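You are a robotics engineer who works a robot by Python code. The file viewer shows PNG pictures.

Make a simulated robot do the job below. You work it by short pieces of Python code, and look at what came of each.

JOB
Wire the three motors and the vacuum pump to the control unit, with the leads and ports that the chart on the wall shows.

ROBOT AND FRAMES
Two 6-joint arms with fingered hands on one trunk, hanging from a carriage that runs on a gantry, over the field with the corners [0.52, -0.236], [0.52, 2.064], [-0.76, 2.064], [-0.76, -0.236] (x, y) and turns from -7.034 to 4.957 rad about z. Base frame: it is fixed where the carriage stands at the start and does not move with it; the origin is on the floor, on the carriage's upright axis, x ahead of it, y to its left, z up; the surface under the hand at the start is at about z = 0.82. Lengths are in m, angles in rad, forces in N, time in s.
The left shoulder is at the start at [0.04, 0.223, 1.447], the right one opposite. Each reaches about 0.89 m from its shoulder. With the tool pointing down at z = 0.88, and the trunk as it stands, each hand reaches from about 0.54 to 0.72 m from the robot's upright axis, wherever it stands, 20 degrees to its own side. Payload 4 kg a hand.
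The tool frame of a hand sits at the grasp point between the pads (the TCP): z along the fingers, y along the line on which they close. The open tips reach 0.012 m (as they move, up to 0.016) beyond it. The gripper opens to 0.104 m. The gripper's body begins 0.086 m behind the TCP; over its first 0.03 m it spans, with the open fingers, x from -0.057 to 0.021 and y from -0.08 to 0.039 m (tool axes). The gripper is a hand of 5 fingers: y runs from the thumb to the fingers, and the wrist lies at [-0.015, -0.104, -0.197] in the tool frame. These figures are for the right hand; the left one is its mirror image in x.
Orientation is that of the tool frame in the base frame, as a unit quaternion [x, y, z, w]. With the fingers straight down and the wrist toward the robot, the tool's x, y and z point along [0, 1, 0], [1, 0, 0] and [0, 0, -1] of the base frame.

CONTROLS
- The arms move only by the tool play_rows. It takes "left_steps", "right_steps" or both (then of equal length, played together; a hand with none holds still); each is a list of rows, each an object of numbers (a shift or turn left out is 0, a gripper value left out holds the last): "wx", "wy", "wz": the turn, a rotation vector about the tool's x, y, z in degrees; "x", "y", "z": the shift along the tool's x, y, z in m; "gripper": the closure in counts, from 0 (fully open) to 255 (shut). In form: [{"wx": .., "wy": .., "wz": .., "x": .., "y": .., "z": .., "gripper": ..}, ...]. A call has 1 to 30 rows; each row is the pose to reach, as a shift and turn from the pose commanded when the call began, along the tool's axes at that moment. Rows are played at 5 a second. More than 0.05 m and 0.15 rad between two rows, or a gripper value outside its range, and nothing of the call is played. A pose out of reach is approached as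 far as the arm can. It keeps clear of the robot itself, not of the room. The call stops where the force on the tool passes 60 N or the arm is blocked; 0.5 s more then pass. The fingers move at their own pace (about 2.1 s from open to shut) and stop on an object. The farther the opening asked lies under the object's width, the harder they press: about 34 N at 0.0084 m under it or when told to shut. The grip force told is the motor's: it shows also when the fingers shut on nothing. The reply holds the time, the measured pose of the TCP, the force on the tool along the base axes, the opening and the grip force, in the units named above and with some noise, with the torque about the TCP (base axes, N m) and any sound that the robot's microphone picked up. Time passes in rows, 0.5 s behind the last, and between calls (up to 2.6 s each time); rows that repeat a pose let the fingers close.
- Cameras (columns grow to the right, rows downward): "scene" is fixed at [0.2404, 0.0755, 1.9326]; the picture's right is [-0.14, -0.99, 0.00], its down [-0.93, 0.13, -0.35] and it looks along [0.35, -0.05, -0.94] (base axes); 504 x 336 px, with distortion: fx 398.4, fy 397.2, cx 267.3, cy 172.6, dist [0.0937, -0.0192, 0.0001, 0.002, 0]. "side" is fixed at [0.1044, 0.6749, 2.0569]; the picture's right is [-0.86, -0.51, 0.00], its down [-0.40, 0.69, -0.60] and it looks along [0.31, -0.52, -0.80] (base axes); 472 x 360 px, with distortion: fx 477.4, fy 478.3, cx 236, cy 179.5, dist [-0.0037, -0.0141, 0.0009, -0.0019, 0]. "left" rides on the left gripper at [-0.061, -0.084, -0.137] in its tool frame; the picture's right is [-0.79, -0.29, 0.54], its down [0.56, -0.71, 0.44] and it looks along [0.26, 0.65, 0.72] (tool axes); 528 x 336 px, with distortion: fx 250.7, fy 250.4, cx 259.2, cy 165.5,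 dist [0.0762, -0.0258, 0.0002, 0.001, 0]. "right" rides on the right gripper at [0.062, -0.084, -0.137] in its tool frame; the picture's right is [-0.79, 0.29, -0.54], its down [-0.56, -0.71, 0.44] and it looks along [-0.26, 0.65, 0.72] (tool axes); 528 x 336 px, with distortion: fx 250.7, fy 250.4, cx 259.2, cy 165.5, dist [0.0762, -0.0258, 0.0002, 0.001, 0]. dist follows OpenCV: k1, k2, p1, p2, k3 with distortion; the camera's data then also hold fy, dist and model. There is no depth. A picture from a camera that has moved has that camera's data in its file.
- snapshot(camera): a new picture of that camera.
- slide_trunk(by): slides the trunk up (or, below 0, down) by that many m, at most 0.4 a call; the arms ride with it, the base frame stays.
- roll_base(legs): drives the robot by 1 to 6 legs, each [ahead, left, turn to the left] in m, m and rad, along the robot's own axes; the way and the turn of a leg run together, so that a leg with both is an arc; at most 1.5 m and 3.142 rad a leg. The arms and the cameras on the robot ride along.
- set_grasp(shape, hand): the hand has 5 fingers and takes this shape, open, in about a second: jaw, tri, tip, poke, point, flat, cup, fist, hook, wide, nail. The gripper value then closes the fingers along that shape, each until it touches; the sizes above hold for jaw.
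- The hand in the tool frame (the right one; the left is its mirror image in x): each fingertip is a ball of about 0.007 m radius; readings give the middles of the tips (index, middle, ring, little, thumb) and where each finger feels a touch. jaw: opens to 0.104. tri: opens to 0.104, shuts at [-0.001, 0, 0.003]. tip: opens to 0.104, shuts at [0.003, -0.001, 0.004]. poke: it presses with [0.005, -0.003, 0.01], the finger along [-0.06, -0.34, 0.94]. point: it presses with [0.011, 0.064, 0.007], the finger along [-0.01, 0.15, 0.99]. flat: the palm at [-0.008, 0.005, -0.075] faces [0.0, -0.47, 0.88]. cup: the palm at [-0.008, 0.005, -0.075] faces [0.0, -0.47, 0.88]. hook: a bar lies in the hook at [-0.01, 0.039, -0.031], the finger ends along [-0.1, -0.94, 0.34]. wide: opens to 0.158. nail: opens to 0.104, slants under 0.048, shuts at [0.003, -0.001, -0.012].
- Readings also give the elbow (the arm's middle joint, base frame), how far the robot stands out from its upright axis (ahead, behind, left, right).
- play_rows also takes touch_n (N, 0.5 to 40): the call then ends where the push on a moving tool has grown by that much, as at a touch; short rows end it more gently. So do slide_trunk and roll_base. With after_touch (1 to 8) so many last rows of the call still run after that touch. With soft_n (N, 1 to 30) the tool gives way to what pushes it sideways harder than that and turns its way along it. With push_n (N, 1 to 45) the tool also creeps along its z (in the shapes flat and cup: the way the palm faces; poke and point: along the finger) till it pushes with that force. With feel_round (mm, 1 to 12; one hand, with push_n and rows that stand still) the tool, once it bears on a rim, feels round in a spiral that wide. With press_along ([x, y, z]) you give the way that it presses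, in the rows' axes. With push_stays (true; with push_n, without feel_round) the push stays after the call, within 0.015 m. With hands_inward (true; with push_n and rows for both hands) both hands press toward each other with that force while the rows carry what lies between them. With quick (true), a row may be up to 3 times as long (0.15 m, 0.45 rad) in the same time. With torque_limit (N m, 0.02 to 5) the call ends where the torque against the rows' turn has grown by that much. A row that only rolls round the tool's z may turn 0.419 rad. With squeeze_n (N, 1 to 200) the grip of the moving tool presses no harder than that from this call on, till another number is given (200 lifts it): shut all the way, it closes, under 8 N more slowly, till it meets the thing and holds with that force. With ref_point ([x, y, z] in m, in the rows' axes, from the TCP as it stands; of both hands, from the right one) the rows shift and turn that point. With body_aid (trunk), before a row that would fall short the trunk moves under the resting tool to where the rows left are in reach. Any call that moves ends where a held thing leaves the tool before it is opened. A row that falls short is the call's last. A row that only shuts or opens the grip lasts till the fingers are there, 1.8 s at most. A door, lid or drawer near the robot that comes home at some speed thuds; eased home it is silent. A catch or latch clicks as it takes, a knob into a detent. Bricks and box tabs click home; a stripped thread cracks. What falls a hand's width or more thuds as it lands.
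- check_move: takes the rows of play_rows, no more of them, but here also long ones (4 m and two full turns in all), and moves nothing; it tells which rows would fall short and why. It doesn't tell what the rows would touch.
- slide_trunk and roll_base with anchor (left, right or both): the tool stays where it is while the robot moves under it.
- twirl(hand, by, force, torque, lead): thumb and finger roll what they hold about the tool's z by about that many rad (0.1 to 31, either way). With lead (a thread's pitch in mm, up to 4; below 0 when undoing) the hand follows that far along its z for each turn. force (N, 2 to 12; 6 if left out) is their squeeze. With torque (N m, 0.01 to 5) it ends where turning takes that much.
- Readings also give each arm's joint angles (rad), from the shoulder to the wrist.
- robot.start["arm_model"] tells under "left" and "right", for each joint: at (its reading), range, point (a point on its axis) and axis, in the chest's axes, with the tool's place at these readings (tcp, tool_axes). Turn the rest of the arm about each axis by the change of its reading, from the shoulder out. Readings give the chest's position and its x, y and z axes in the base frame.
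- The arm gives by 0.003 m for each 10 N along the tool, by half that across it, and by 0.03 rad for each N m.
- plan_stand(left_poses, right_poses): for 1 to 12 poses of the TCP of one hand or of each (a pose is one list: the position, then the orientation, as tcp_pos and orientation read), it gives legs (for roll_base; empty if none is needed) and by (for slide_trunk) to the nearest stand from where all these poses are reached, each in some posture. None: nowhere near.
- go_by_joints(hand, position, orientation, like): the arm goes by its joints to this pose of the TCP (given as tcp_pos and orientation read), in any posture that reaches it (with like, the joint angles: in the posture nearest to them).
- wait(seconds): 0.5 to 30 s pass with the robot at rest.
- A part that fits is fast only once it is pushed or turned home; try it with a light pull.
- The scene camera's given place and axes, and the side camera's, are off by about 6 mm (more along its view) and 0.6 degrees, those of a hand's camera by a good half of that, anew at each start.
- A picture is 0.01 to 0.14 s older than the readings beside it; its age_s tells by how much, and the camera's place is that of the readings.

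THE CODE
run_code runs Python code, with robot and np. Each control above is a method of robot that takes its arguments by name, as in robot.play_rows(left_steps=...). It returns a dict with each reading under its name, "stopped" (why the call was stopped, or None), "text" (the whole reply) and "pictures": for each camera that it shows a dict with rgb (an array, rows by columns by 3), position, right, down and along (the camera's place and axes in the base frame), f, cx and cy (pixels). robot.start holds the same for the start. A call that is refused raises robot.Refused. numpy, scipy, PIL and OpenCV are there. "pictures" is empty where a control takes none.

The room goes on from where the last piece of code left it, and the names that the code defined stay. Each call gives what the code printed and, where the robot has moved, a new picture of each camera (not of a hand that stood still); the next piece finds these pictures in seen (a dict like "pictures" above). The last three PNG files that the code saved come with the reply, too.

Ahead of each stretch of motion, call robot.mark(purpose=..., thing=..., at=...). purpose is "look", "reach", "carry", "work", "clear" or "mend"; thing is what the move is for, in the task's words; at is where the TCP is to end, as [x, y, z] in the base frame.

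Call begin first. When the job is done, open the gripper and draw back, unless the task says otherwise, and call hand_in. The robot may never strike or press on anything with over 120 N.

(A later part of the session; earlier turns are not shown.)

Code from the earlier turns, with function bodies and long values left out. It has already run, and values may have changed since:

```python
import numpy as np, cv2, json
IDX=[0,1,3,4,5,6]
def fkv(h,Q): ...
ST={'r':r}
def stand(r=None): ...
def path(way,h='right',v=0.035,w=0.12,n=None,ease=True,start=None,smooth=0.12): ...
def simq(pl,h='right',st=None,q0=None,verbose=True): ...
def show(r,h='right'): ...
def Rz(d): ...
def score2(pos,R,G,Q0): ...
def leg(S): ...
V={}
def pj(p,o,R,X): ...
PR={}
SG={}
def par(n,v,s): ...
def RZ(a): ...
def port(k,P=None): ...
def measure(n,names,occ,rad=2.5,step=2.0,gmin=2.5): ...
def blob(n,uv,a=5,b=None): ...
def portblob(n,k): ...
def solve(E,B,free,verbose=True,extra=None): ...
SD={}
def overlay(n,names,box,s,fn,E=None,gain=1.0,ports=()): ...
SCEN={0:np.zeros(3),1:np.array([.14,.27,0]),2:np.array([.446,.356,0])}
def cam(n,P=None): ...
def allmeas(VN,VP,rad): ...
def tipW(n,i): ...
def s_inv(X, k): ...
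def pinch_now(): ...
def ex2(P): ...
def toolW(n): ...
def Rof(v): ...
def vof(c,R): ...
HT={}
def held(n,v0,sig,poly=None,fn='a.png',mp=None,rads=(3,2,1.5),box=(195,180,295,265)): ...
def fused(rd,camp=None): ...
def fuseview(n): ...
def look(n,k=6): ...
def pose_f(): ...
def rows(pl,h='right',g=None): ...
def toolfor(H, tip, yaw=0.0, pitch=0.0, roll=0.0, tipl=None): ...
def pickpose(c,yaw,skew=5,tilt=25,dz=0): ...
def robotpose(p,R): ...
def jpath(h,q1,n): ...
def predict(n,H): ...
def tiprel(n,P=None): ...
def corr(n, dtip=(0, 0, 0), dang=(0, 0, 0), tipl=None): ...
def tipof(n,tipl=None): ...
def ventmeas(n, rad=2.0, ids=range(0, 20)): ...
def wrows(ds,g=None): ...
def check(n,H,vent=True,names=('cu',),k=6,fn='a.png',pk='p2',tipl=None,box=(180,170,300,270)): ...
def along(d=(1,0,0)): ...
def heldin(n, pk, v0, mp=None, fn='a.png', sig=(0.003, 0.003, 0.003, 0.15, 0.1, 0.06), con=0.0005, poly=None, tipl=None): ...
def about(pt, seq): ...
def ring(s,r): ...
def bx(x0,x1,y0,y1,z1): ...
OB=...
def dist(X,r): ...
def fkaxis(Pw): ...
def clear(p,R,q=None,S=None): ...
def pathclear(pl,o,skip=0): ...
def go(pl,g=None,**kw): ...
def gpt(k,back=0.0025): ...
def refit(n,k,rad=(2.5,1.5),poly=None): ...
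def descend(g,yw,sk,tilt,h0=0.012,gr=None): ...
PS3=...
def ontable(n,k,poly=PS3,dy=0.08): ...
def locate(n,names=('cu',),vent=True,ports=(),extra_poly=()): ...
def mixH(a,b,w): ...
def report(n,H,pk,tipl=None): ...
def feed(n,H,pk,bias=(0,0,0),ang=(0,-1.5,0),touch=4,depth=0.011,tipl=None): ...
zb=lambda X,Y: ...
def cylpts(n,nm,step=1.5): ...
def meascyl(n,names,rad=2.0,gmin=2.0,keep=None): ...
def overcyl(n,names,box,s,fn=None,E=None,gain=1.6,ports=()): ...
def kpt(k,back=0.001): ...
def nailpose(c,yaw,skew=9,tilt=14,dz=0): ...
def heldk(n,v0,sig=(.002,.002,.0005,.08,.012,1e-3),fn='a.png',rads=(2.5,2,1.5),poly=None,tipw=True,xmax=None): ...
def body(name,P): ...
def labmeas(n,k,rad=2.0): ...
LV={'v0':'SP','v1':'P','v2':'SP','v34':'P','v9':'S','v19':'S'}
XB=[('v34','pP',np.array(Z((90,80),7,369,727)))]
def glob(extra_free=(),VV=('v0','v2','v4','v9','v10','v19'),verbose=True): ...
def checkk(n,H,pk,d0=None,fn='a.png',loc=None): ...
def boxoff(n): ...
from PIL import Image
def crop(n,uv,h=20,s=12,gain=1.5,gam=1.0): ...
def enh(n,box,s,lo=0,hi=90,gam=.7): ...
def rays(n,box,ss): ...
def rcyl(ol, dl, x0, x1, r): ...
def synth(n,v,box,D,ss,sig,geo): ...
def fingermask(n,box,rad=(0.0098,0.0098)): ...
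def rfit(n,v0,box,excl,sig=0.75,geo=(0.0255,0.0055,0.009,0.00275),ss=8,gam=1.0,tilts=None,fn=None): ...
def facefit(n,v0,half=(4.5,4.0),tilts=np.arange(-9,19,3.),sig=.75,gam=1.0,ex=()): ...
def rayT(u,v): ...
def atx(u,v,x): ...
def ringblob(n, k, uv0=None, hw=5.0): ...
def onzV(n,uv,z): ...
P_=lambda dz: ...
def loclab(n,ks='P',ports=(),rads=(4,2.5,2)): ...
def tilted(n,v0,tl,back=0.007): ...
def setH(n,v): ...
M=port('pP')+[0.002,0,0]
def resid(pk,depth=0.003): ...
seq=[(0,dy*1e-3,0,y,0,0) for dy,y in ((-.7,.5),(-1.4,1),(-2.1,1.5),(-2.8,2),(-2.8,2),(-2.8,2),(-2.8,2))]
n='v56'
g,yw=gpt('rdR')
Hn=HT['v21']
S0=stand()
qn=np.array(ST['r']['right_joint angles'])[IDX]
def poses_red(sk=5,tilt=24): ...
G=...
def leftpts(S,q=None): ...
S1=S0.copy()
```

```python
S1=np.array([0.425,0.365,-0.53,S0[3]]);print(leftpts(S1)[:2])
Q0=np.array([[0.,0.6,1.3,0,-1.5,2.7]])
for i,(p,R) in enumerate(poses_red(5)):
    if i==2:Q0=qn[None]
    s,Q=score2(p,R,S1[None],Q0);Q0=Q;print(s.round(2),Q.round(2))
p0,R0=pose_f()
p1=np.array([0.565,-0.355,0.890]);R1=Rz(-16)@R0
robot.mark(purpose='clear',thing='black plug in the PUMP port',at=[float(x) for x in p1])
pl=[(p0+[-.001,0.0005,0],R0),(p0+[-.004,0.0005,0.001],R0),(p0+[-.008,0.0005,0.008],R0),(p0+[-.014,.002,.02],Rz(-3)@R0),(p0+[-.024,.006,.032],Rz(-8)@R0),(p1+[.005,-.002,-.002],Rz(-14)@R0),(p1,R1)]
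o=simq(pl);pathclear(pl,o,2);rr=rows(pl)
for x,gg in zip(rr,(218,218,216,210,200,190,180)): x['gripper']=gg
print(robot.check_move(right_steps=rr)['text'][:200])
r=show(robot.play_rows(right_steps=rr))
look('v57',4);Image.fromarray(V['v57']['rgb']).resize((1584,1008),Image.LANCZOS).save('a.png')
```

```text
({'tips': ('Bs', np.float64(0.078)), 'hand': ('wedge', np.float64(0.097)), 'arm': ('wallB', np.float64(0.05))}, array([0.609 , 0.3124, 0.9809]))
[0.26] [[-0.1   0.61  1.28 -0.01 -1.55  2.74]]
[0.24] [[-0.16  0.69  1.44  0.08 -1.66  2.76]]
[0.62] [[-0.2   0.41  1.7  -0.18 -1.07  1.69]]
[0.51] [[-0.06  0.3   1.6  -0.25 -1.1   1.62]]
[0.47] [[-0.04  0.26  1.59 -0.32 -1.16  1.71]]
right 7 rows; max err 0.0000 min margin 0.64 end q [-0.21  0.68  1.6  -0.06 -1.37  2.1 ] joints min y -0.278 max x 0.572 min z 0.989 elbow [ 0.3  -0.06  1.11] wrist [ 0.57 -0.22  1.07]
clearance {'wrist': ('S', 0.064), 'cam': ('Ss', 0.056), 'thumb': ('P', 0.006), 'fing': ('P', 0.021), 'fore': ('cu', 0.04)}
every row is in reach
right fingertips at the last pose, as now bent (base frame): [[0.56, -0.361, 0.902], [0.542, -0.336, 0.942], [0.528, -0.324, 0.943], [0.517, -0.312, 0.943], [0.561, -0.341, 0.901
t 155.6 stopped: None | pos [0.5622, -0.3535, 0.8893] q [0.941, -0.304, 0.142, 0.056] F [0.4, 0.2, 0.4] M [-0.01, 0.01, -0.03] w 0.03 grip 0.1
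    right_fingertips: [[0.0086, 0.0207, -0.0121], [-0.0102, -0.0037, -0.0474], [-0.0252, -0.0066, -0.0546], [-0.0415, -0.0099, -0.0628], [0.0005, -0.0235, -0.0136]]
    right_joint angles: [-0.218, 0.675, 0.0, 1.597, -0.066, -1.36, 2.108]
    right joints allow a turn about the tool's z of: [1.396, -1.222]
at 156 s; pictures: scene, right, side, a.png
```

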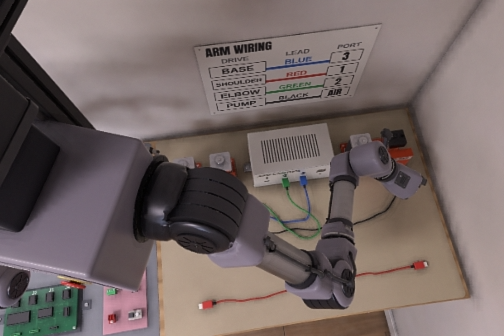

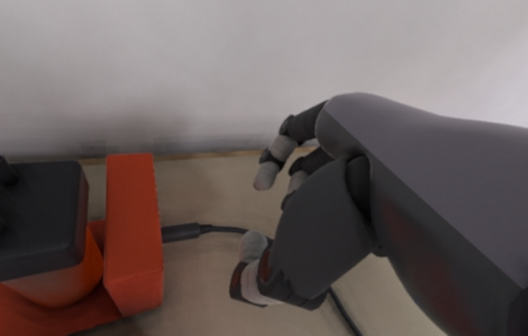

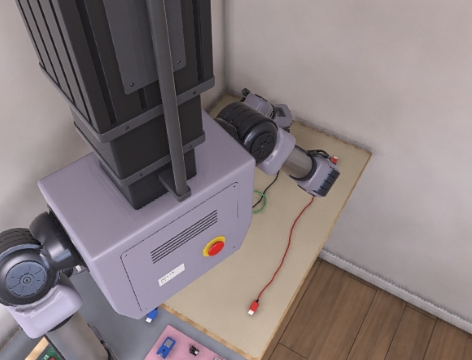

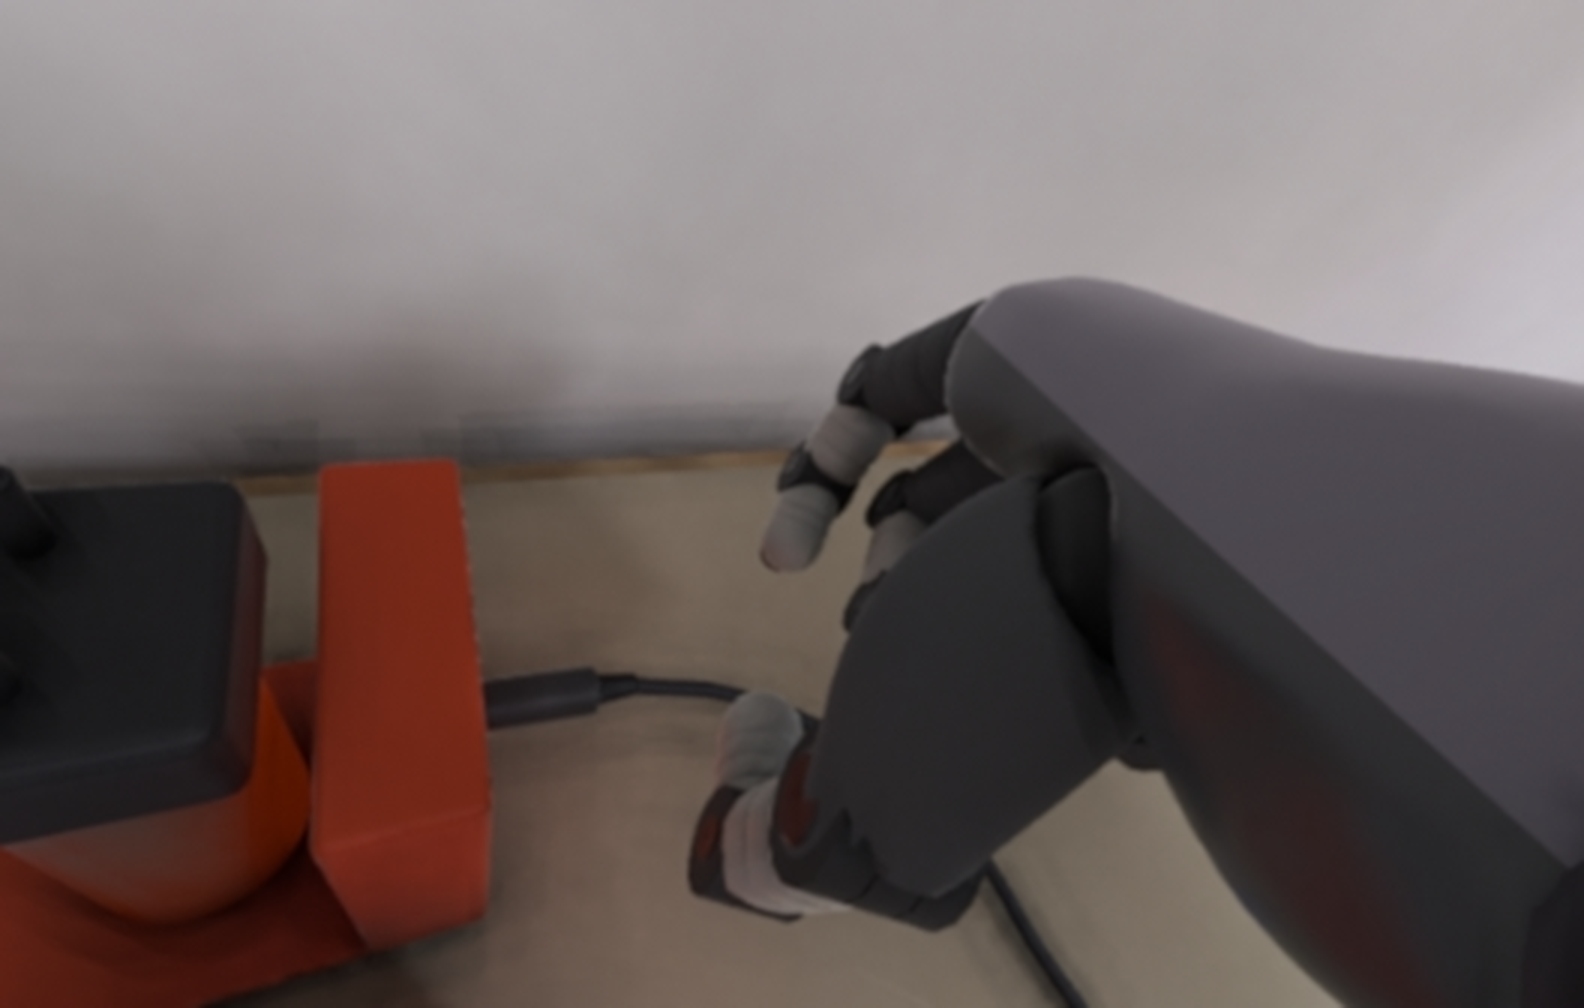

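```python
g,yw=gpt('rdR')
ph,Rh=pickpose(g,yw,5,24,0.022)
robot.mark(purpose='reach',thing="red lead's right plug",at=[float(x) for x in pickpose(g,yw,5,24,0)[0]])
r=show(robot.roll_base(legs=[leg(S1)]));CUR=3;print(stand())
r=show(robot.set_grasp(shape='tip',hand='right'))
g,yw=gpt('rdR');ph,Rh=pickpose(g,yw,5,24,0.022)
p0,R0=pose_f()
pl=path([(ph+[0.005,0,0.018],Rh),(ph,Rh)],v=0.025,w=0.12,start=(p0,R0))
r=go(pl,g=178)
look('v58',8);E=refit('v58','rdR');overlay('v58',['grdR','GrdR'],(180,150,330,280),8,'a.png',E,1.3)
```

```text
t 156.9 stopped: None | pos [0.4245, -0.355, 0.8895] q [0.913, -0.379, 0.138, 0.068] F [0.2, -1.1, 0.2] M [-0.01, 0.01, -0.03] w 0.0302 grip 0.0
    right_fingertips: [[0.0086, 0.0207, -0.0121], [-0.0102, -0.0037, -0.0474], [-0.0252, -0.0066, -0.0546], [-0.0415, -0.0099, -0.0628], [0.0006, -0.0238, -0.0128]]
    right_joint angles: [-0.216, 0.675, 0.0, 1.595, -0.066, -1.36, 2.105]
[ 0.4246  0.3659 -0.5288  1.3816]
t 157.8 stopped: None | pos [0.4242, -0.3551, 0.8895] q [0.913, -0.379, 0.138, 0.068] F [0.4, -0.3, 0.8] M [0.01, -0.02, -0.01] w 0.0954 grip 0.1
    right_fingertips: [[0.0111, 0.0558, 0.0036], [-0.0102, -0.0037, -0.0474], [-0.0252, -0.0066, -0.0546], [-0.0415, -0.0099, -0.0628], [0.0002, -0.0576, 0.0022]]
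    right_joint angles: [-0.216, 0.675, 0.0, 1.595, -0.066, -1.36, 2.105]
right 10 rows; max err 0.0000 min margin 0.25 end q [-0.14  0.65  1.38  0.04 -1.62  2.75] joints min y -0.277 max x 0.449 min z 0.990 elbow [ 0.24 -0.02  1.11] wrist [ 0.43 -0.26  1.03]
clearance {'wrist': ('wallR', 0.161), 'cam': ('wallR', 0.111), 'thumb': ('wallR', 0.126), 'fing': ('wallR', 0.096), 'fore': ('cu', 0.133)}
t 160.6 stopped: None | pos [0.3325, -0.3521, 0.853] q [-0.679, 0.705, -0.158, -0.132] F [-0.4, -0.7, 0.4] M [0.02, 0.01, -0.03] w 0.0296 grip 0.1
    right_fingertips: [[0.0066, 0.0218, 0.0038], [-0.0099, -0.0038, -0.0471], [-0.0252, -0.0066, -0.0546], [-0.0421, -0.0098, -0.0608], [0.0001, -0.0237, 0.003]]
    right_joint angles: [-0.136, 0.653, 0.0, 1.379, 0.042, -1.62, 2.749]
    right joints allow a turn about the tool's z of: [0.349, -2.443]
rdR [ 0.3338 -0.3587] -88.9
at 161 s; pictures: scene, right, left, side, a.png
```

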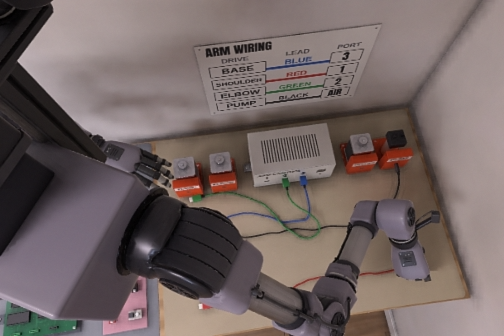

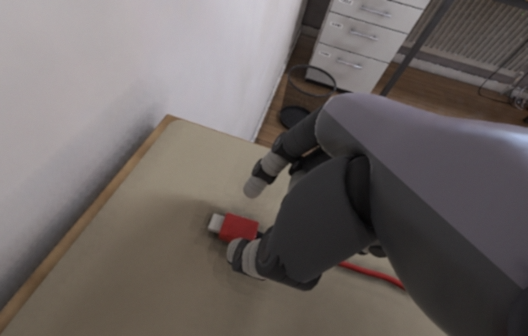

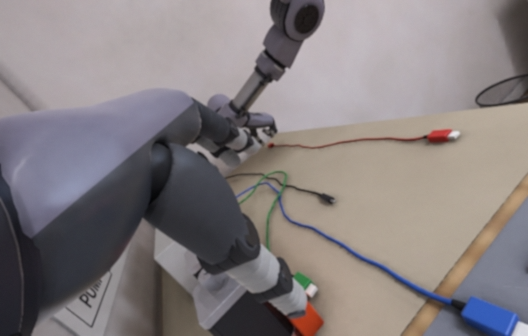

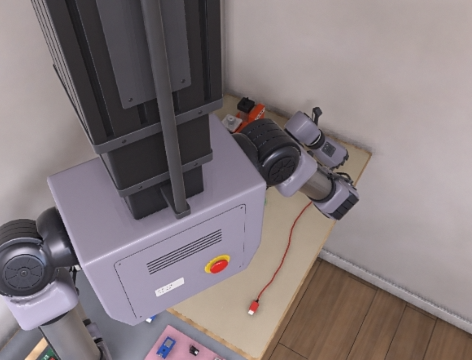

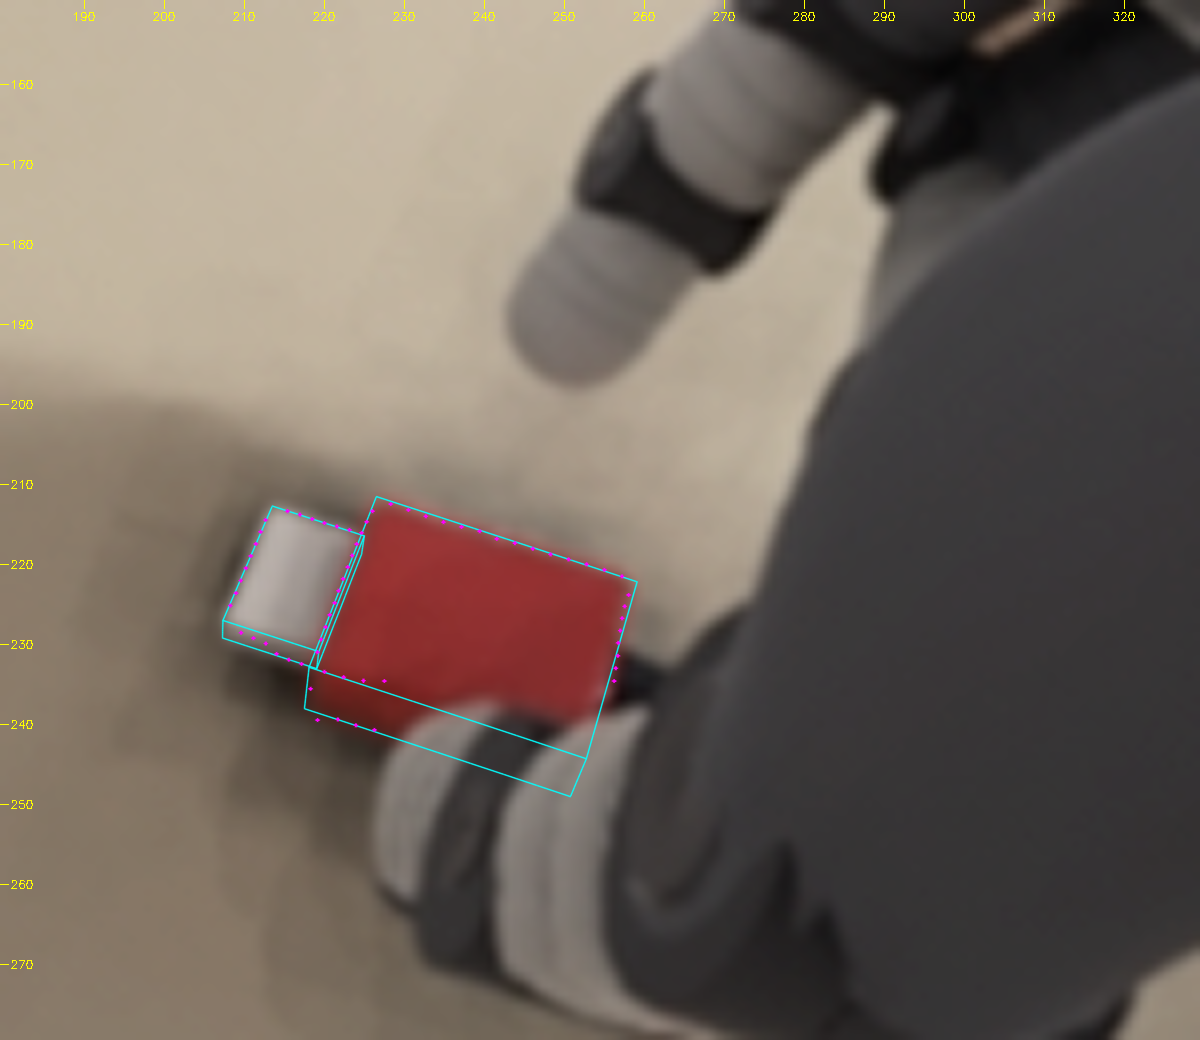

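```python
g,yw=gpt('rdR',0.0032)
r=descend(g,yw,7,24)
r=show(robot.play_rows(right_steps=[dict(gripper=255)]*3,squeeze_n=14))
look('v59',6);ontable('v59','rdR')
```

```text
right 12 rows; max err 0.0000 min margin 0.23 end q [-0.07  0.59  1.24 -0.01 -1.57  2.77] joints min y -0.280 max x 0.437 min z 0.964 elbow [ 0.26 -0.02  1.09] wrist [ 0.44 -0.26  1.01]
clearance {'wrist': ('wallR', 0.159), 'cam': ('wallR', 0.108), 'thumb': ('wallR', 0.125), 'fing': ('wallR', 0.125), 'fore': ('cu', 0.119)}
t 162.8 stopped: stopped in row 9 (right hand): the force on the tool changed by as much as was asked; the commanded pose now lies on the row's line, as far along as the tool got | pos [0.3333, -0.3504, 0.8323] q [-0.659, 0.722, -0.159, -0.137] F [-0.5, 0.1, 0.1] M [0.02, -0.03, 0.01] w 0.0297 grip 0.1
    right_fingertips: [[0.0066, 0.0218, 0.0038], [-0.0099, -0.0038, -0.0471], [-0.0252, -0.0066, -0.0546], [-0.0421, -0.0098, -0.0608], [0.0001, -0.0237, 0.003]]
    right_joint angles: [-0.079, 0.6, 0.0, 1.271, -0.002, -1.583, 2.772]
    right joints allow a turn about the tool's z of: [0.349, -2.443]
    stopped in row 9 (right hand): the force on the tool changed by as much as was asked; the commanded pose now lies on the row's line, as far along as the tool got
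tips (array([ 0.311 , -0.3562,  0.8305]), array([ 0.3569, -0.3536,  0.8308])) aim [ 0.3338 -0.3555  0.8285]
t 164.7 stopped: None | pos [0.3333, -0.3502, 0.8327] q [-0.659, 0.722, -0.159, -0.137] F [0.0, 0.7, 1.7] M [0.04, -0.03, 0.03] w 0.0136 grip 5.6
    right_mean force: [-0.11, -0.05, 1.34]
    right_fingertips: [[0.0058, 0.0112, 0.0038], [-0.01, -0.0035, -0.0557], [-0.027, -0.0059, -0.0637], [-0.0418, -0.0092, -0.0677], [-0.0009, -0.0173, 0.0027]]
    right_touch: [[0.0047, 0.0062, 0.0045], -, -, -, [-0.0009, -0.0133, 0.005]]
    right_joint angles: [-0.08, 0.602, 0.0, 1.274, 0.0, -1.583, 2.772]
    right joints allow a turn about the tool's z of: [0.349, -2.443]
n 65 rms 0.634
held centre [ 0.3357 -0.3577  0.8264] yaw,pitch,roll [-82.1  -0.   -0.2] sd [0.25 0.1  0.29] [0.8 0.8 1.4] in tool [ 0.0044 -0.0024  0.0087] [ 0.8868 -0.2156  0.4089]
tips [[-3.7, -13.4, 4.4], [-3.9, 15.9, 4.1]]
at 165 s; pictures: scene, right, side, b.png
```

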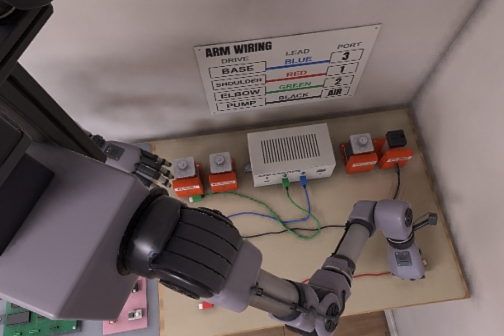

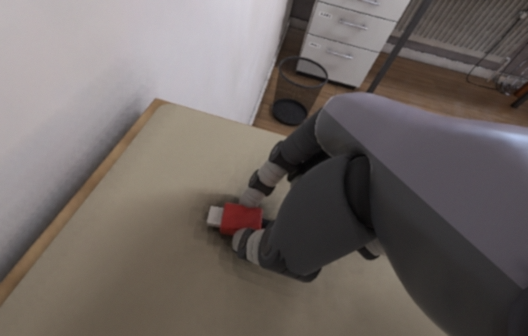

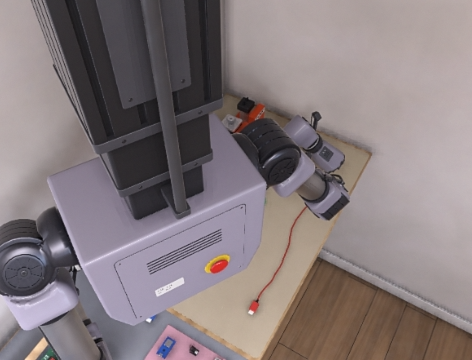

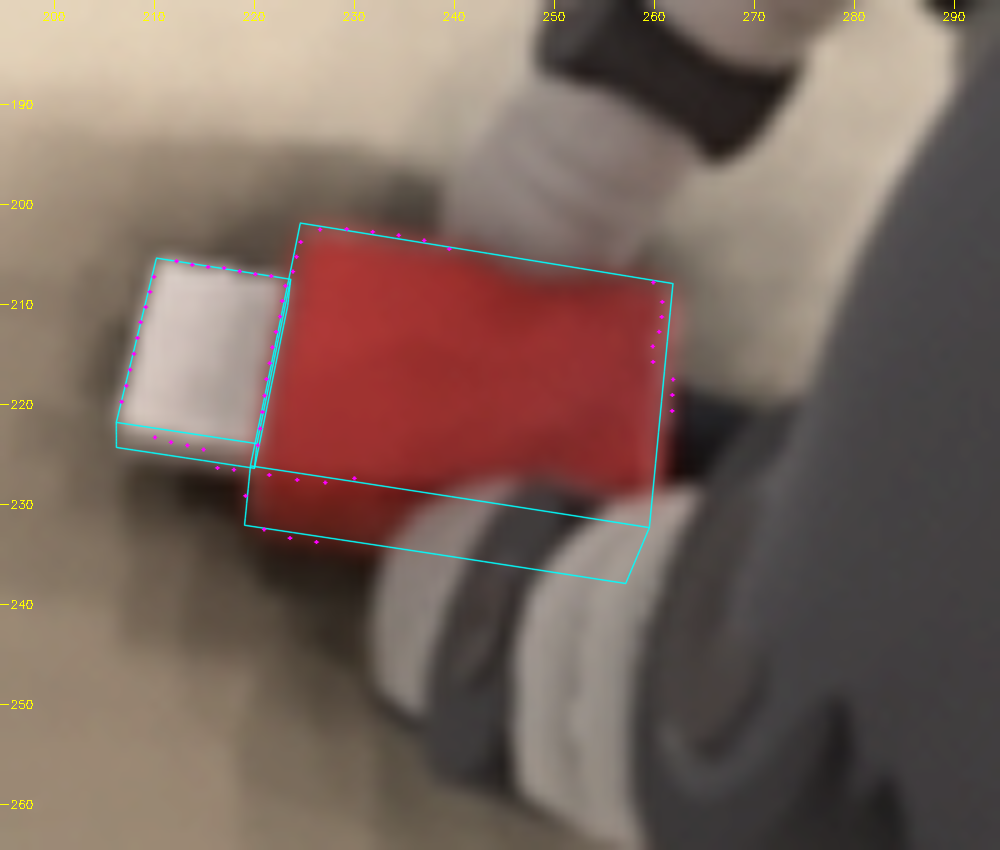

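```python
H=HT['v59'];p0,R0=pose_f()
p1,R1=toolfor(H,port('pS')-[0.045,0,0],0,0,0)
robot.mark(purpose='carry',thing="red lead's plug to the SHOULDER port",at=[float(x) for x in p1])
Rm=Rz(45)@R0
lift=[(p0+[0,0,z],R0) for z in (0.003,0.009,0.018)]
pl=lift+path([(p0+[0.03,0.012,0.045],Rz(10)@R0),(p1+[-0.06,-0.012,0.012],Rz(-12)@R1),(p1,R1)],v=0.025,w=0.125,start=lift[-1])
r=go(pl,squeeze_n=15)
look('v60',10);report('v60',H,'pS');overlay('v60',['hv60','Hv60','LS'],(90,90,300,260),6,'a.png',None,1.5,['pS'])
```

```text
right 18 rows; max err 0.0000 min margin 0.22 end q [-0.25  0.46  1.71 -0.14 -0.99  1.69] joints min y -0.279 max x 0.485 min z 0.972 elbow [0.23 0.04 1.08] wrist [ 0.47 -0.15  1.05]
clearance {'wrist': ('cu', 0.114), 'cam': ('cu', 0.101), 'thumb': ('S', 0.064), 'fing': ('S', 0.075), 'fore': ('cu', 0.104)}
t 168.8 stopped: None | pos [0.5453, -0.2652, 0.8663] q [0.971, -0.113, 0.211, 0.001] F [0.3, -0.4, 0.1] M [-0.02, -0.01, -0.03] w 0.0131 grip 6.8
    right_fingertips: [[0.0058, 0.0112, 0.0038], [-0.01, -0.0028, -0.059], [-0.0276, -0.0033, -0.0658], [-0.0431, -0.0065, -0.0709], [0.0013, -0.0161, 0.0027]]
    right_touch: [[0.0067, 0.007, 0.0037], -, -, -, [0.0011, -0.0112, 0.0034]]
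    right_joint angles: [-0.253, 0.457, 0.0, 1.716, -0.15, -0.997, 1.693]
    right joints allow a turn about the tool's z of: [1.745, -1.047]
v60 tip-port mm [-44.87   1.2    0.9 ] ypr [-0.2 -0.  -0.4]
at 172 s; pictures: scene, right, side, a.png
```

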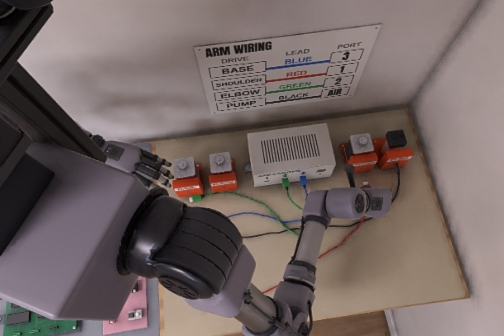

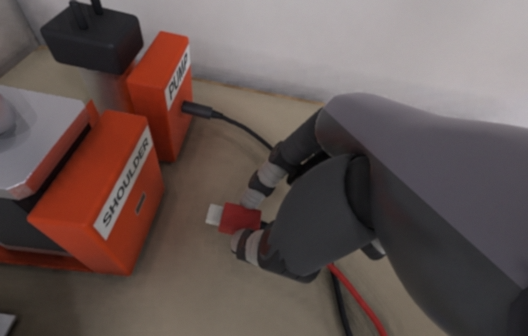

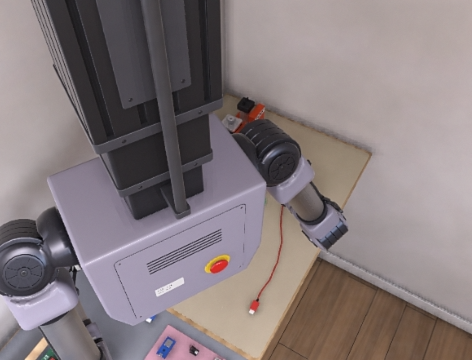

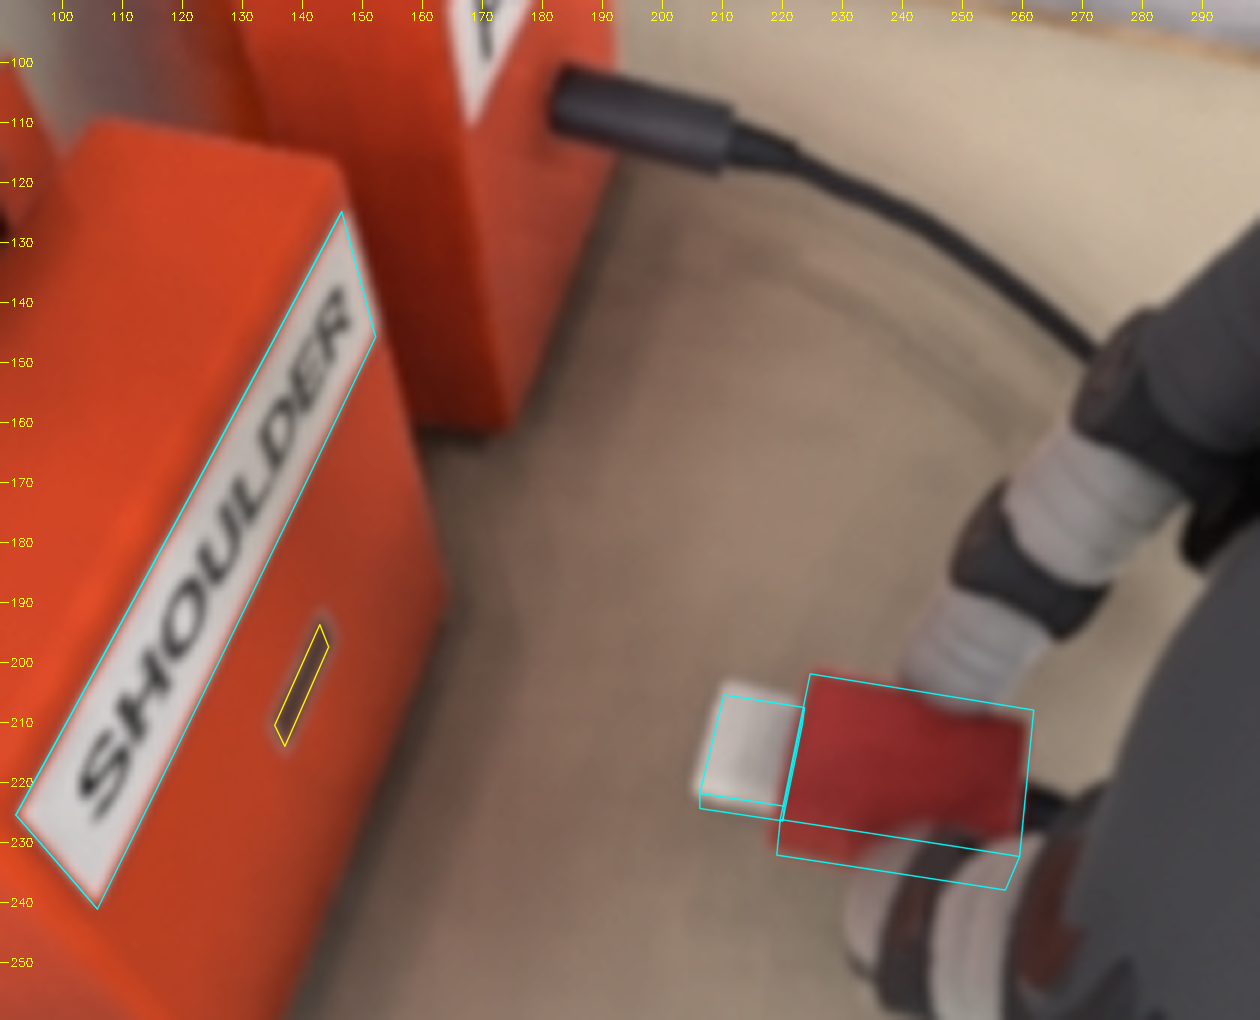

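```python
SCEN[3]=np.array([0.425,0.366,0.]);par('s3',np.zeros(3),[.001,.001,.002])
n='v60'
def loclab(n,ks='P',ports=(),rads=(4,2.5,2),free=()):
    PR['d_'+n]=SG['d_'+n][0].copy()
    for rad in rads:
        E=sum([labmeas(n,k,rad) for k in ks],[]);B=[(n,k,ringblob(n,k)[0]) for k in ports];solve(E,B,['d_'+n]+list(free),verbose=False)
    print(n,'d',(PR['d_'+n]*1e3).round(1),[(k,(PR[k]*1e3).round(1)) for k in free],'pts',sum(len(e[2]) for e in E),[(k,(pj(V[n],*cam(n),port(k)[None])[0]-uv).round(2).tolist()) for _,k,uv in B]);return E
loclab(n,'SP',(),free=['s3']);print(ringblob(n,'pS'))
LV['v60']='SP';LV['v47']='P';LV['v48']='P';XB[:]=[(m,'pP',ringblob(m,'pP')[0]) for m in('v34','v46','v47','v48')]+[('v60','pS',ringblob('v60','pS')[0])]
E,B=glob(['s3'],verbose=False)
for k in ['lab','bP','bS','opP','opS','opA','op2','tab','m_right','d_v60','s2','s3']: print(k,(PR[k]*1e3).round(2),(SD[k]*1e3).round(2))
for k in ['p1','p2','pA','pS','pP']: print(k,port(k).round(4))
held(n,predict(n,H),[.001,.001,.001,.06,.06,.04],poly=PS3,fn='a.png',rads=(2.5,2,1.5));report(n,HT[n],'pS');print((tiprel(n)*1e3).round(1))
```

```text
v60 d [ 0.   0.  -0.2  0.5  0.3 -0.2] [('s3', array([ 0.1,  0. , -0.1]))] pts 68 []
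(array([139.8212, 203.5117]), array([139.8962, 203.3394]))
n 1438 rms 0.407
lab [66.2  59.59 78.75 -0.05] [0.4  0.48 0.45 0.95]
bP [ 620.59 -364.57] [0.73 1.17]
bS [ 620.37 -264.81] [0.71 1.16]
opP [-0.44 38.08] [0.98 0.54]
opS [ 0.25 38.22] [0.99 0.57]
opA [-78.44  37.41] [0.29 0.37]
op2 [26.01 37.12] [0.21 0.34]
tab [821.51   0.83] [0.64 1.8 ]
m_right [ 1.52  1.69  2.3   5.38  0.53 -6.57] [0.42 0.4  0.78 1.1  1.25 1.28]
d_v60 [ 0.02 -0.01 -0.26  0.4   0.07 -0.11] [0.48 0.47 0.43 1.4  1.44 1.34]
s2 [ 0.53  1.19 -1.17] [0.68 0.54 1.05]
s3 [ 0.06 -0.05 -0.09] [0.8  0.68 1.29]
p1 [0.6207 0.014  0.8584]
p2 [ 0.6207 -0.0385  0.8586]
pA [ 0.6208 -0.1429  0.8589]
pS [ 0.6204 -0.2646  0.8597]
pP [ 0.6206 -0.365   0.8596]
n 65 rms 0.41
held centre [ 0.5542 -0.2632  0.8599] yaw,pitch,roll [-3.  -4.1 -1.1] sd [0.09 0.32 0.61] [0.7 1.2 2.1] in tool [ 0.005  -0.0027  0.0094] [ 0.923  -0.1715  0.3446]
v60 tip-port mm [-44.13   0.2    1.77] ypr [-3.  -4.1 -1.1]
[[ -3.6 -13.8   4.8]
 [ -3.5  13.9   5.8]]
at 172 s; pictures: a.png
```

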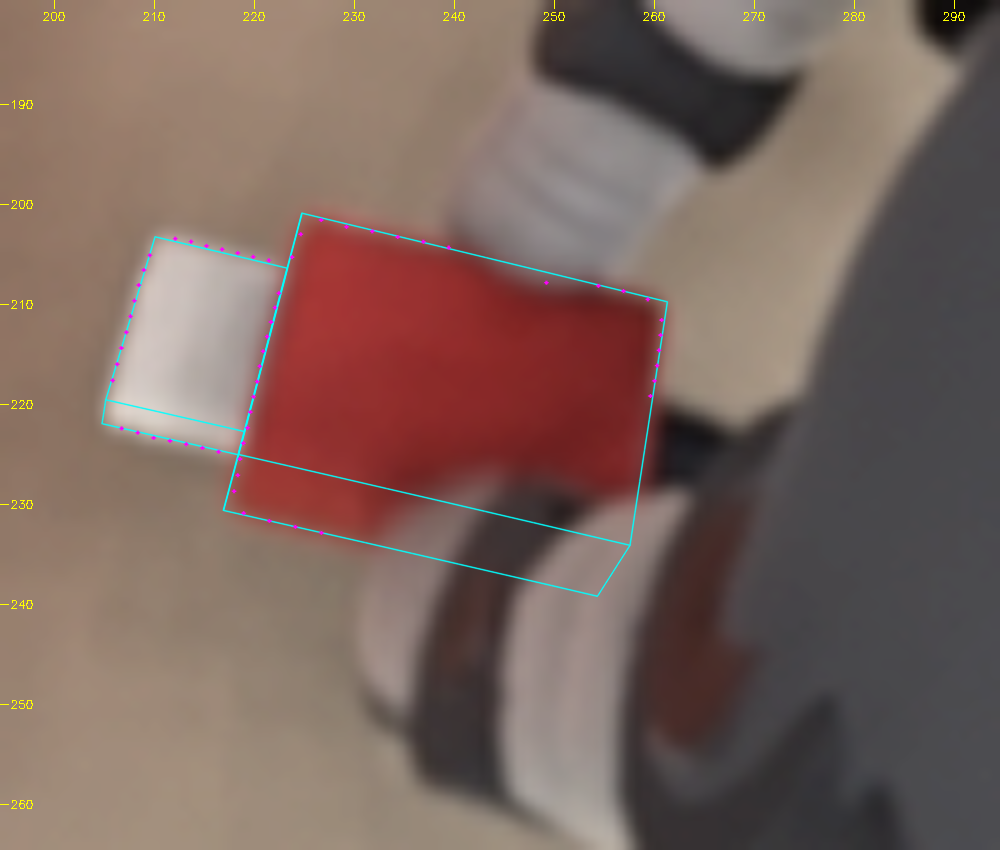

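```python
def approach(n,pk,stop=0.011,sq=27,ang=(0,0,0),bias=(0,0),tipl=None,prof=(.12,.38,.66,.88,1)):
    e=tipof(n,tipl)-port(pk);tip=tipof(n,tipl);a=np.array(ang)-np.degrees(PR['h'+n][3:]);a[2]*=.5
    d=np.array([-stop,bias[0],bias[1]])-e
    seq=[(d[0]*s,d[1]*min(1,2.6*s),d[2]*min(1,2.6*s),*(a*min(1,2.6*s))) for s in prof]
    return show(robot.play_rows(right_steps=about(tip,seq),squeeze_n=sq))
robot.mark(purpose='carry',thing="red lead's plug to the SHOULDER port",at=[float(x) for x in pose_f()[0]+[0.033,0,0]])
r=approach('v60','pS',bias=(0,0.0005))
n='v61';look(n,10);loclab(n,'P',rads=(2.5,2))
held(n,predict(n,HT['v60']),[.001,.001,.0008,.06,.05,.04],poly=PS3,fn='a.png',rads=(2.5,2,1.5));report(n,HT[n],'pS');print((tiprel(n)*1e3).round(1))
overlay(n,['hv61','Hv61','LS','LP','bS'],(130,60,300,260),5,'b.png',None,1.5,['pS'])
```

```text
t 173.1 stopped: None | pos [0.5807, -0.2661, 0.8651] q [0.981, -0.088, 0.174, -0.007] F [0.4, 0.0, 0.2] M [0.0, -0.01, -0.01] w 0.0135 grip 12.3
    right_fingertips: [[0.0058, 0.0112, 0.0038], [-0.01, -0.0028, -0.059], [-0.0276, -0.0033, -0.0658], [-0.0431, -0.0065, -0.0709], [-0.0004, -0.0169, 0.002]]
    right_touch: [[0.0051, 0.0058, 0.0042], -, -, -, [-0.0003, -0.0114, 0.0024]]
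    right_joint angles: [-0.117, 0.377, 0.0, 1.644, -0.162, -1.073, 1.518]
    right joints allow a turn about the tool's z of: [1.92, -1.222]
v61 d [ 0.1 -0.1  0.1 -0.2 -0.4  0.3] [] pts 28 []
n 63 rms 0.427
held centre [ 0.5873 -0.2655  0.8577] yaw,pitch,roll [ 2.2  0.8 -1. ] sd [0.09 0.31 0.57] [0.7 1.2 2.1] in tool [ 0.0045 -0.0023  0.0091] [ 0.911  -0.2097  0.3552]
v61 tip-port mm [-11.03  -0.08  -2.37] ypr [ 2.2  0.8 -1. ]
[[ -3.5 -13.4   4.5]
 [ -3.9  15.4   5.9]]
at 173 s; pictures: scene, right, side, a.png, b.png
```

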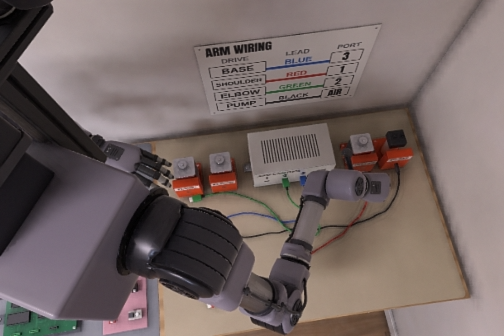

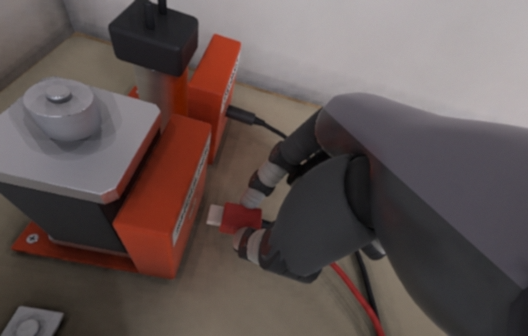

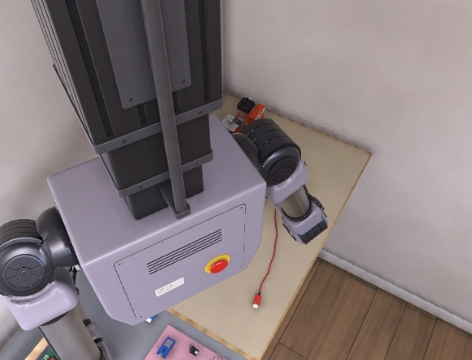

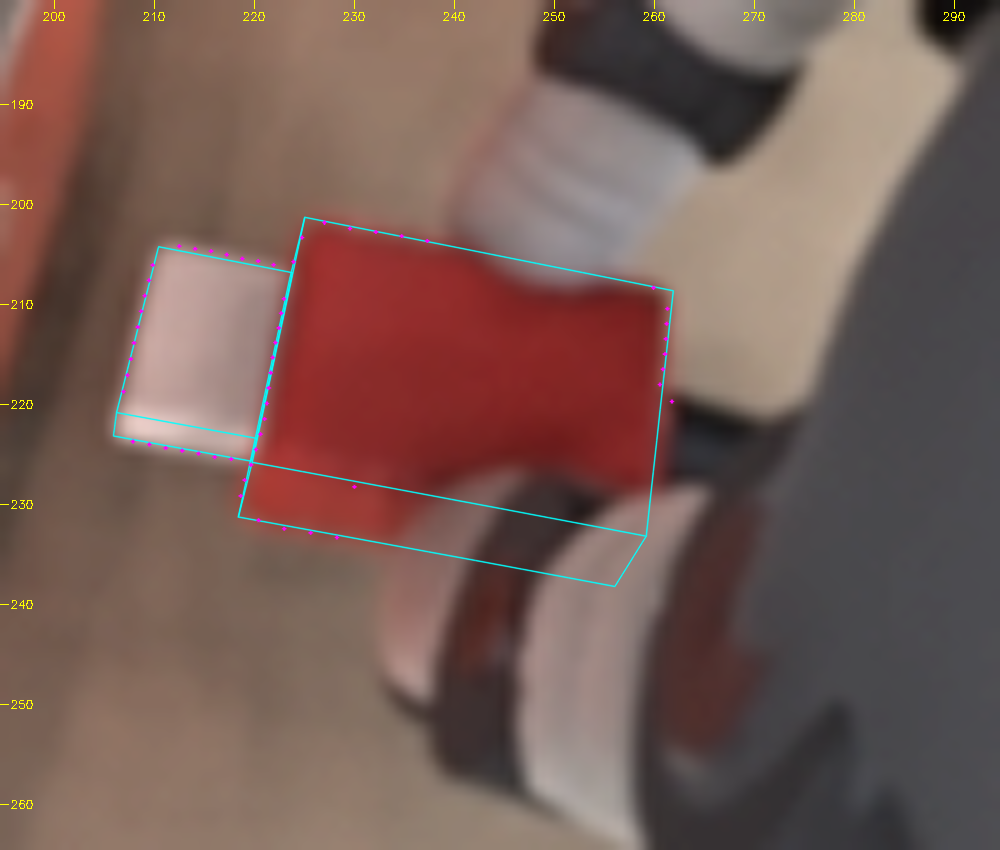

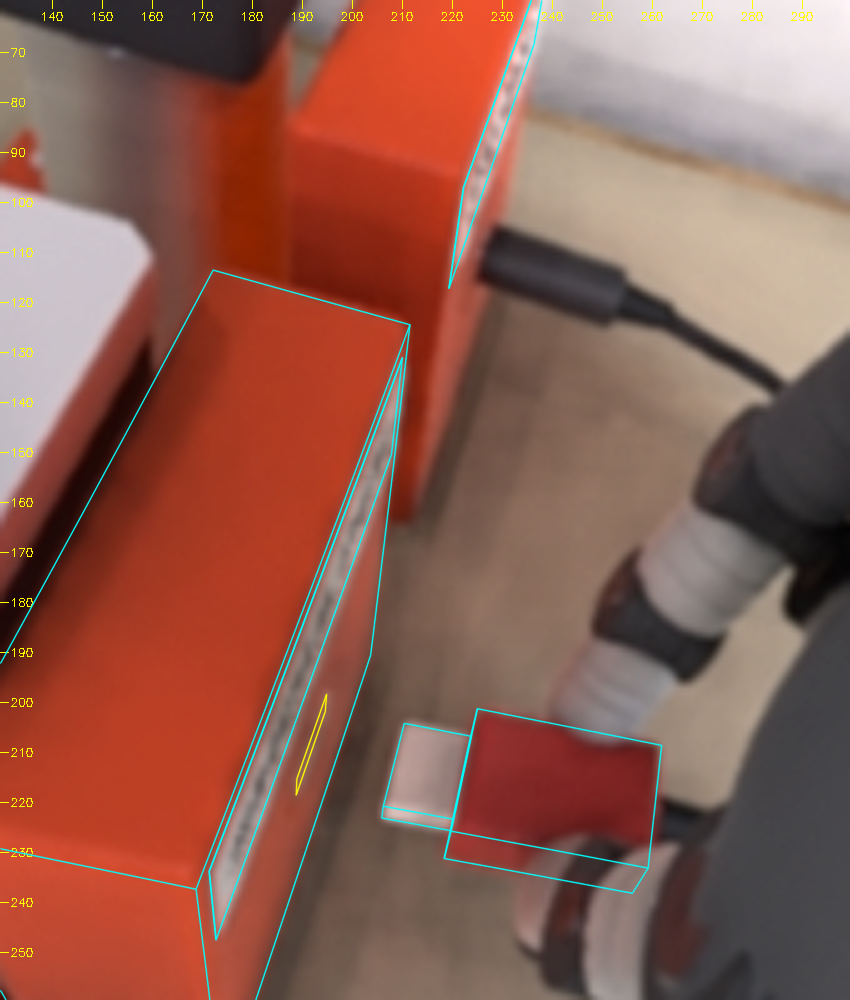

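```python
robot.mark(purpose='work',thing="red lead's plug into the SHOULDER port",at=[float(x) for x in pose_f()[0]+[0.020,0,0.002]])
def feed2(n,H,pk,gain=(0.6,0.55),ang=(-1.5,-0.7,0),touch=4,depth=0.011,tipl=None,sq=28):
    e=report(n,H,pk,tipl);a=np.array(ang)-np.degrees(PR['h'+n][3:]);a[2]*=0.5;tip=tipof(n,tipl)
    xs=list(np.arange(e[0]+0.0025,-0.003,0.0025))+list(np.arange(-0.002,depth+1e-6,0.00125));seq=[]
    for i,x in enumerate(xs):
        t=min(1,(i+1)/2);seq.append((x-e[0],-e[1]*gain[0]*t,-e[2]*gain[1]*t,*(a*t)))
    return show(robot.play_rows(right_steps=about(tip,seq),touch_n=touch,squeeze_n=sq))
r=feed2('v61',HT['v61'],'pS');resid('pS',0.001)
n='v62';look(n,8);report(n,HT['v61'],'pS');overlay(n,['h'+n,'H'+n,'bS'],(180,170,290,260),10,'a.png',None,1.5,['pS'])
```

```text
v61 tip-port mm [-11.03  -0.08  -2.37] ypr [ 2.2  0.8 -1. ]
t 176.2 stopped: stopped in row 12 (right hand): the force on the tool changed by as much as was asked; the commanded pose now lies on the row's line, as far along as the tool got | pos [0.593, -0.267, 0.8653] q [0.975, -0.121, 0.186, -0.004] F [1.4, -1.2, -0.2] M [0.02, 0.0, 0.01] w 0.0102 grip 27.8
    right_fingertips: [[0.0063, 0.0099, 0.0031], [-0.01, -0.0028, -0.059], [-0.0276, -0.0033, -0.0658], [-0.0431, -0.0065, -0.0709], [-0.002, -0.0148, 0.0021]]
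    right_touch: [[0.0038, 0.0067, 0.0042], -, -, -, [-0.001, -0.0102, 0.0024]]
    right_joint angles: [-0.073, 0.337, 0.0, 1.614, -0.208, -1.094, 1.569]
    right joints allow a turn about the tool's z of: [1.92, -1.222]
    stopped in row 12 (right hand): the force on the tool changed by as much as was asked; the commanded pose now lies on the row's line, as far along as the tool got
socket moment [0.028 0.003 0.048]
v62 tip-port mm [ 3.   -2.96 -0.47] ypr [-1.4 -0.6 -0.9]
at 176 s; pictures: scene, right, side, a.png
```

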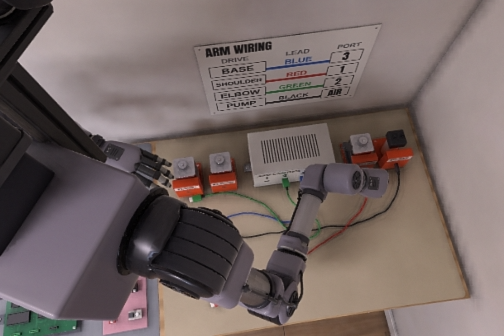

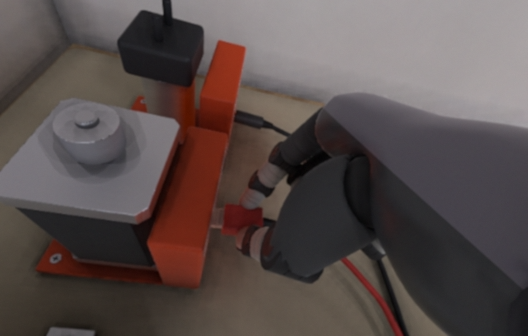

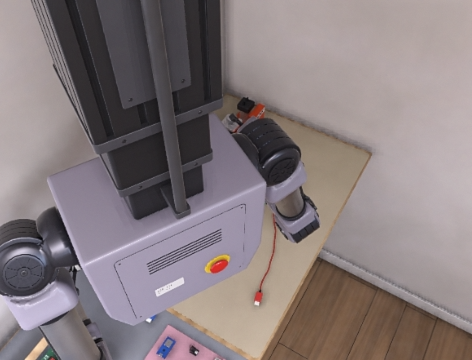

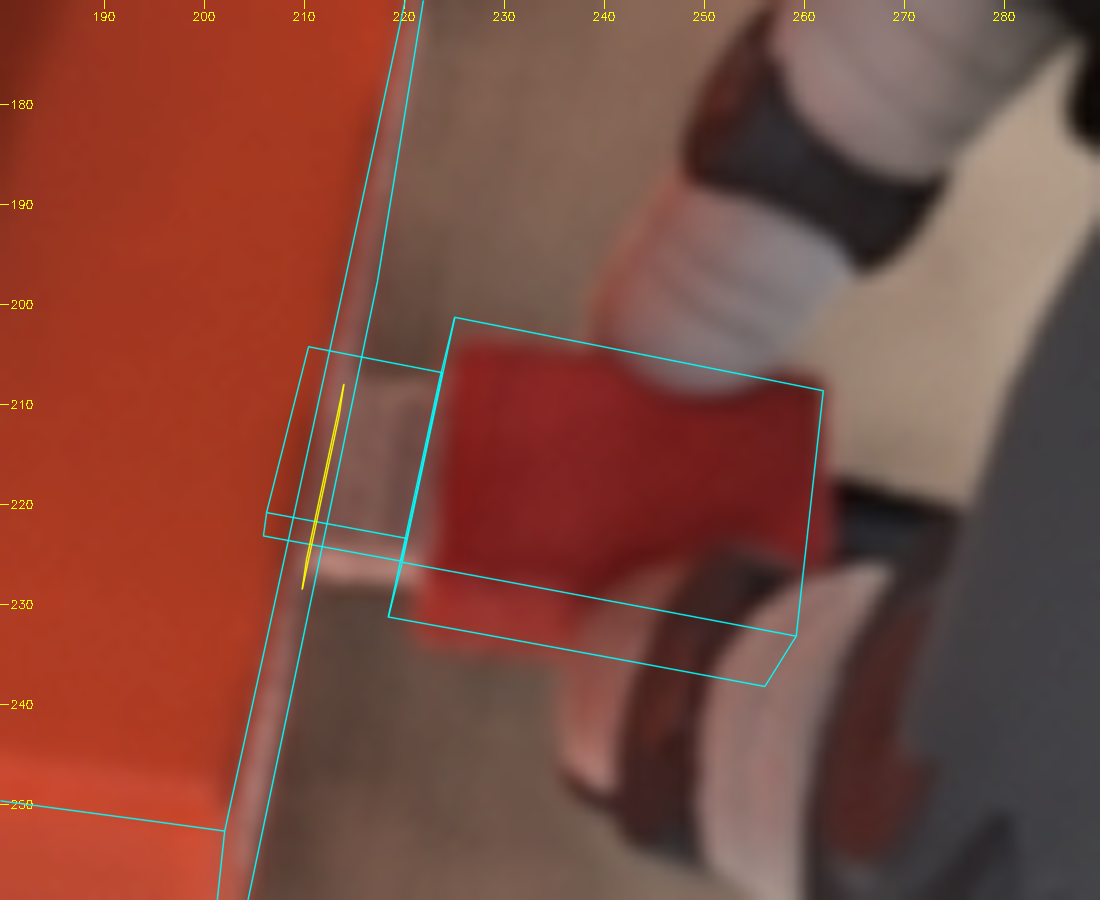

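```python
v0=predict(n,HT['v61']);v0[3]+=.14;v0[0]-=.001;v0[1]+=.0005
PS4=PS3+[[(170,150),(226,150),(219,200),(205,255),(170,255)]]
loclab(n,'P',rads=(2.5,2))
held(n,v0,[.0015,.0015,.0008,.08,.04,.04],poly=PS4,fn='a.png',rads=(3,2.5,2,1.5));report(n,HT[n],'pS');print((tiprel(n)*1e3).round(1))
```

```text
v62 d [ 0.4  0.  -0.   0.1 -0.5  0.1] [] pts 18 []
n 50 rms 0.617
held centre [ 0.6005 -0.267   0.8587] yaw,pitch,roll [3.  2.3 0.3] sd [0.16 0.37 0.69] [1.  1.6 1.9] in tool [ 0.0033 -0.002   0.009 ] [ 0.8728 -0.2817  0.3986]
v62 tip-port mm [ 2.19 -1.23 -1.94] ypr [3.  2.3 0.3]
[[ -3.1 -11.9   5.9]
 [ -3.8  14.2   4.9]]
at 176 s; pictures: a.png
```

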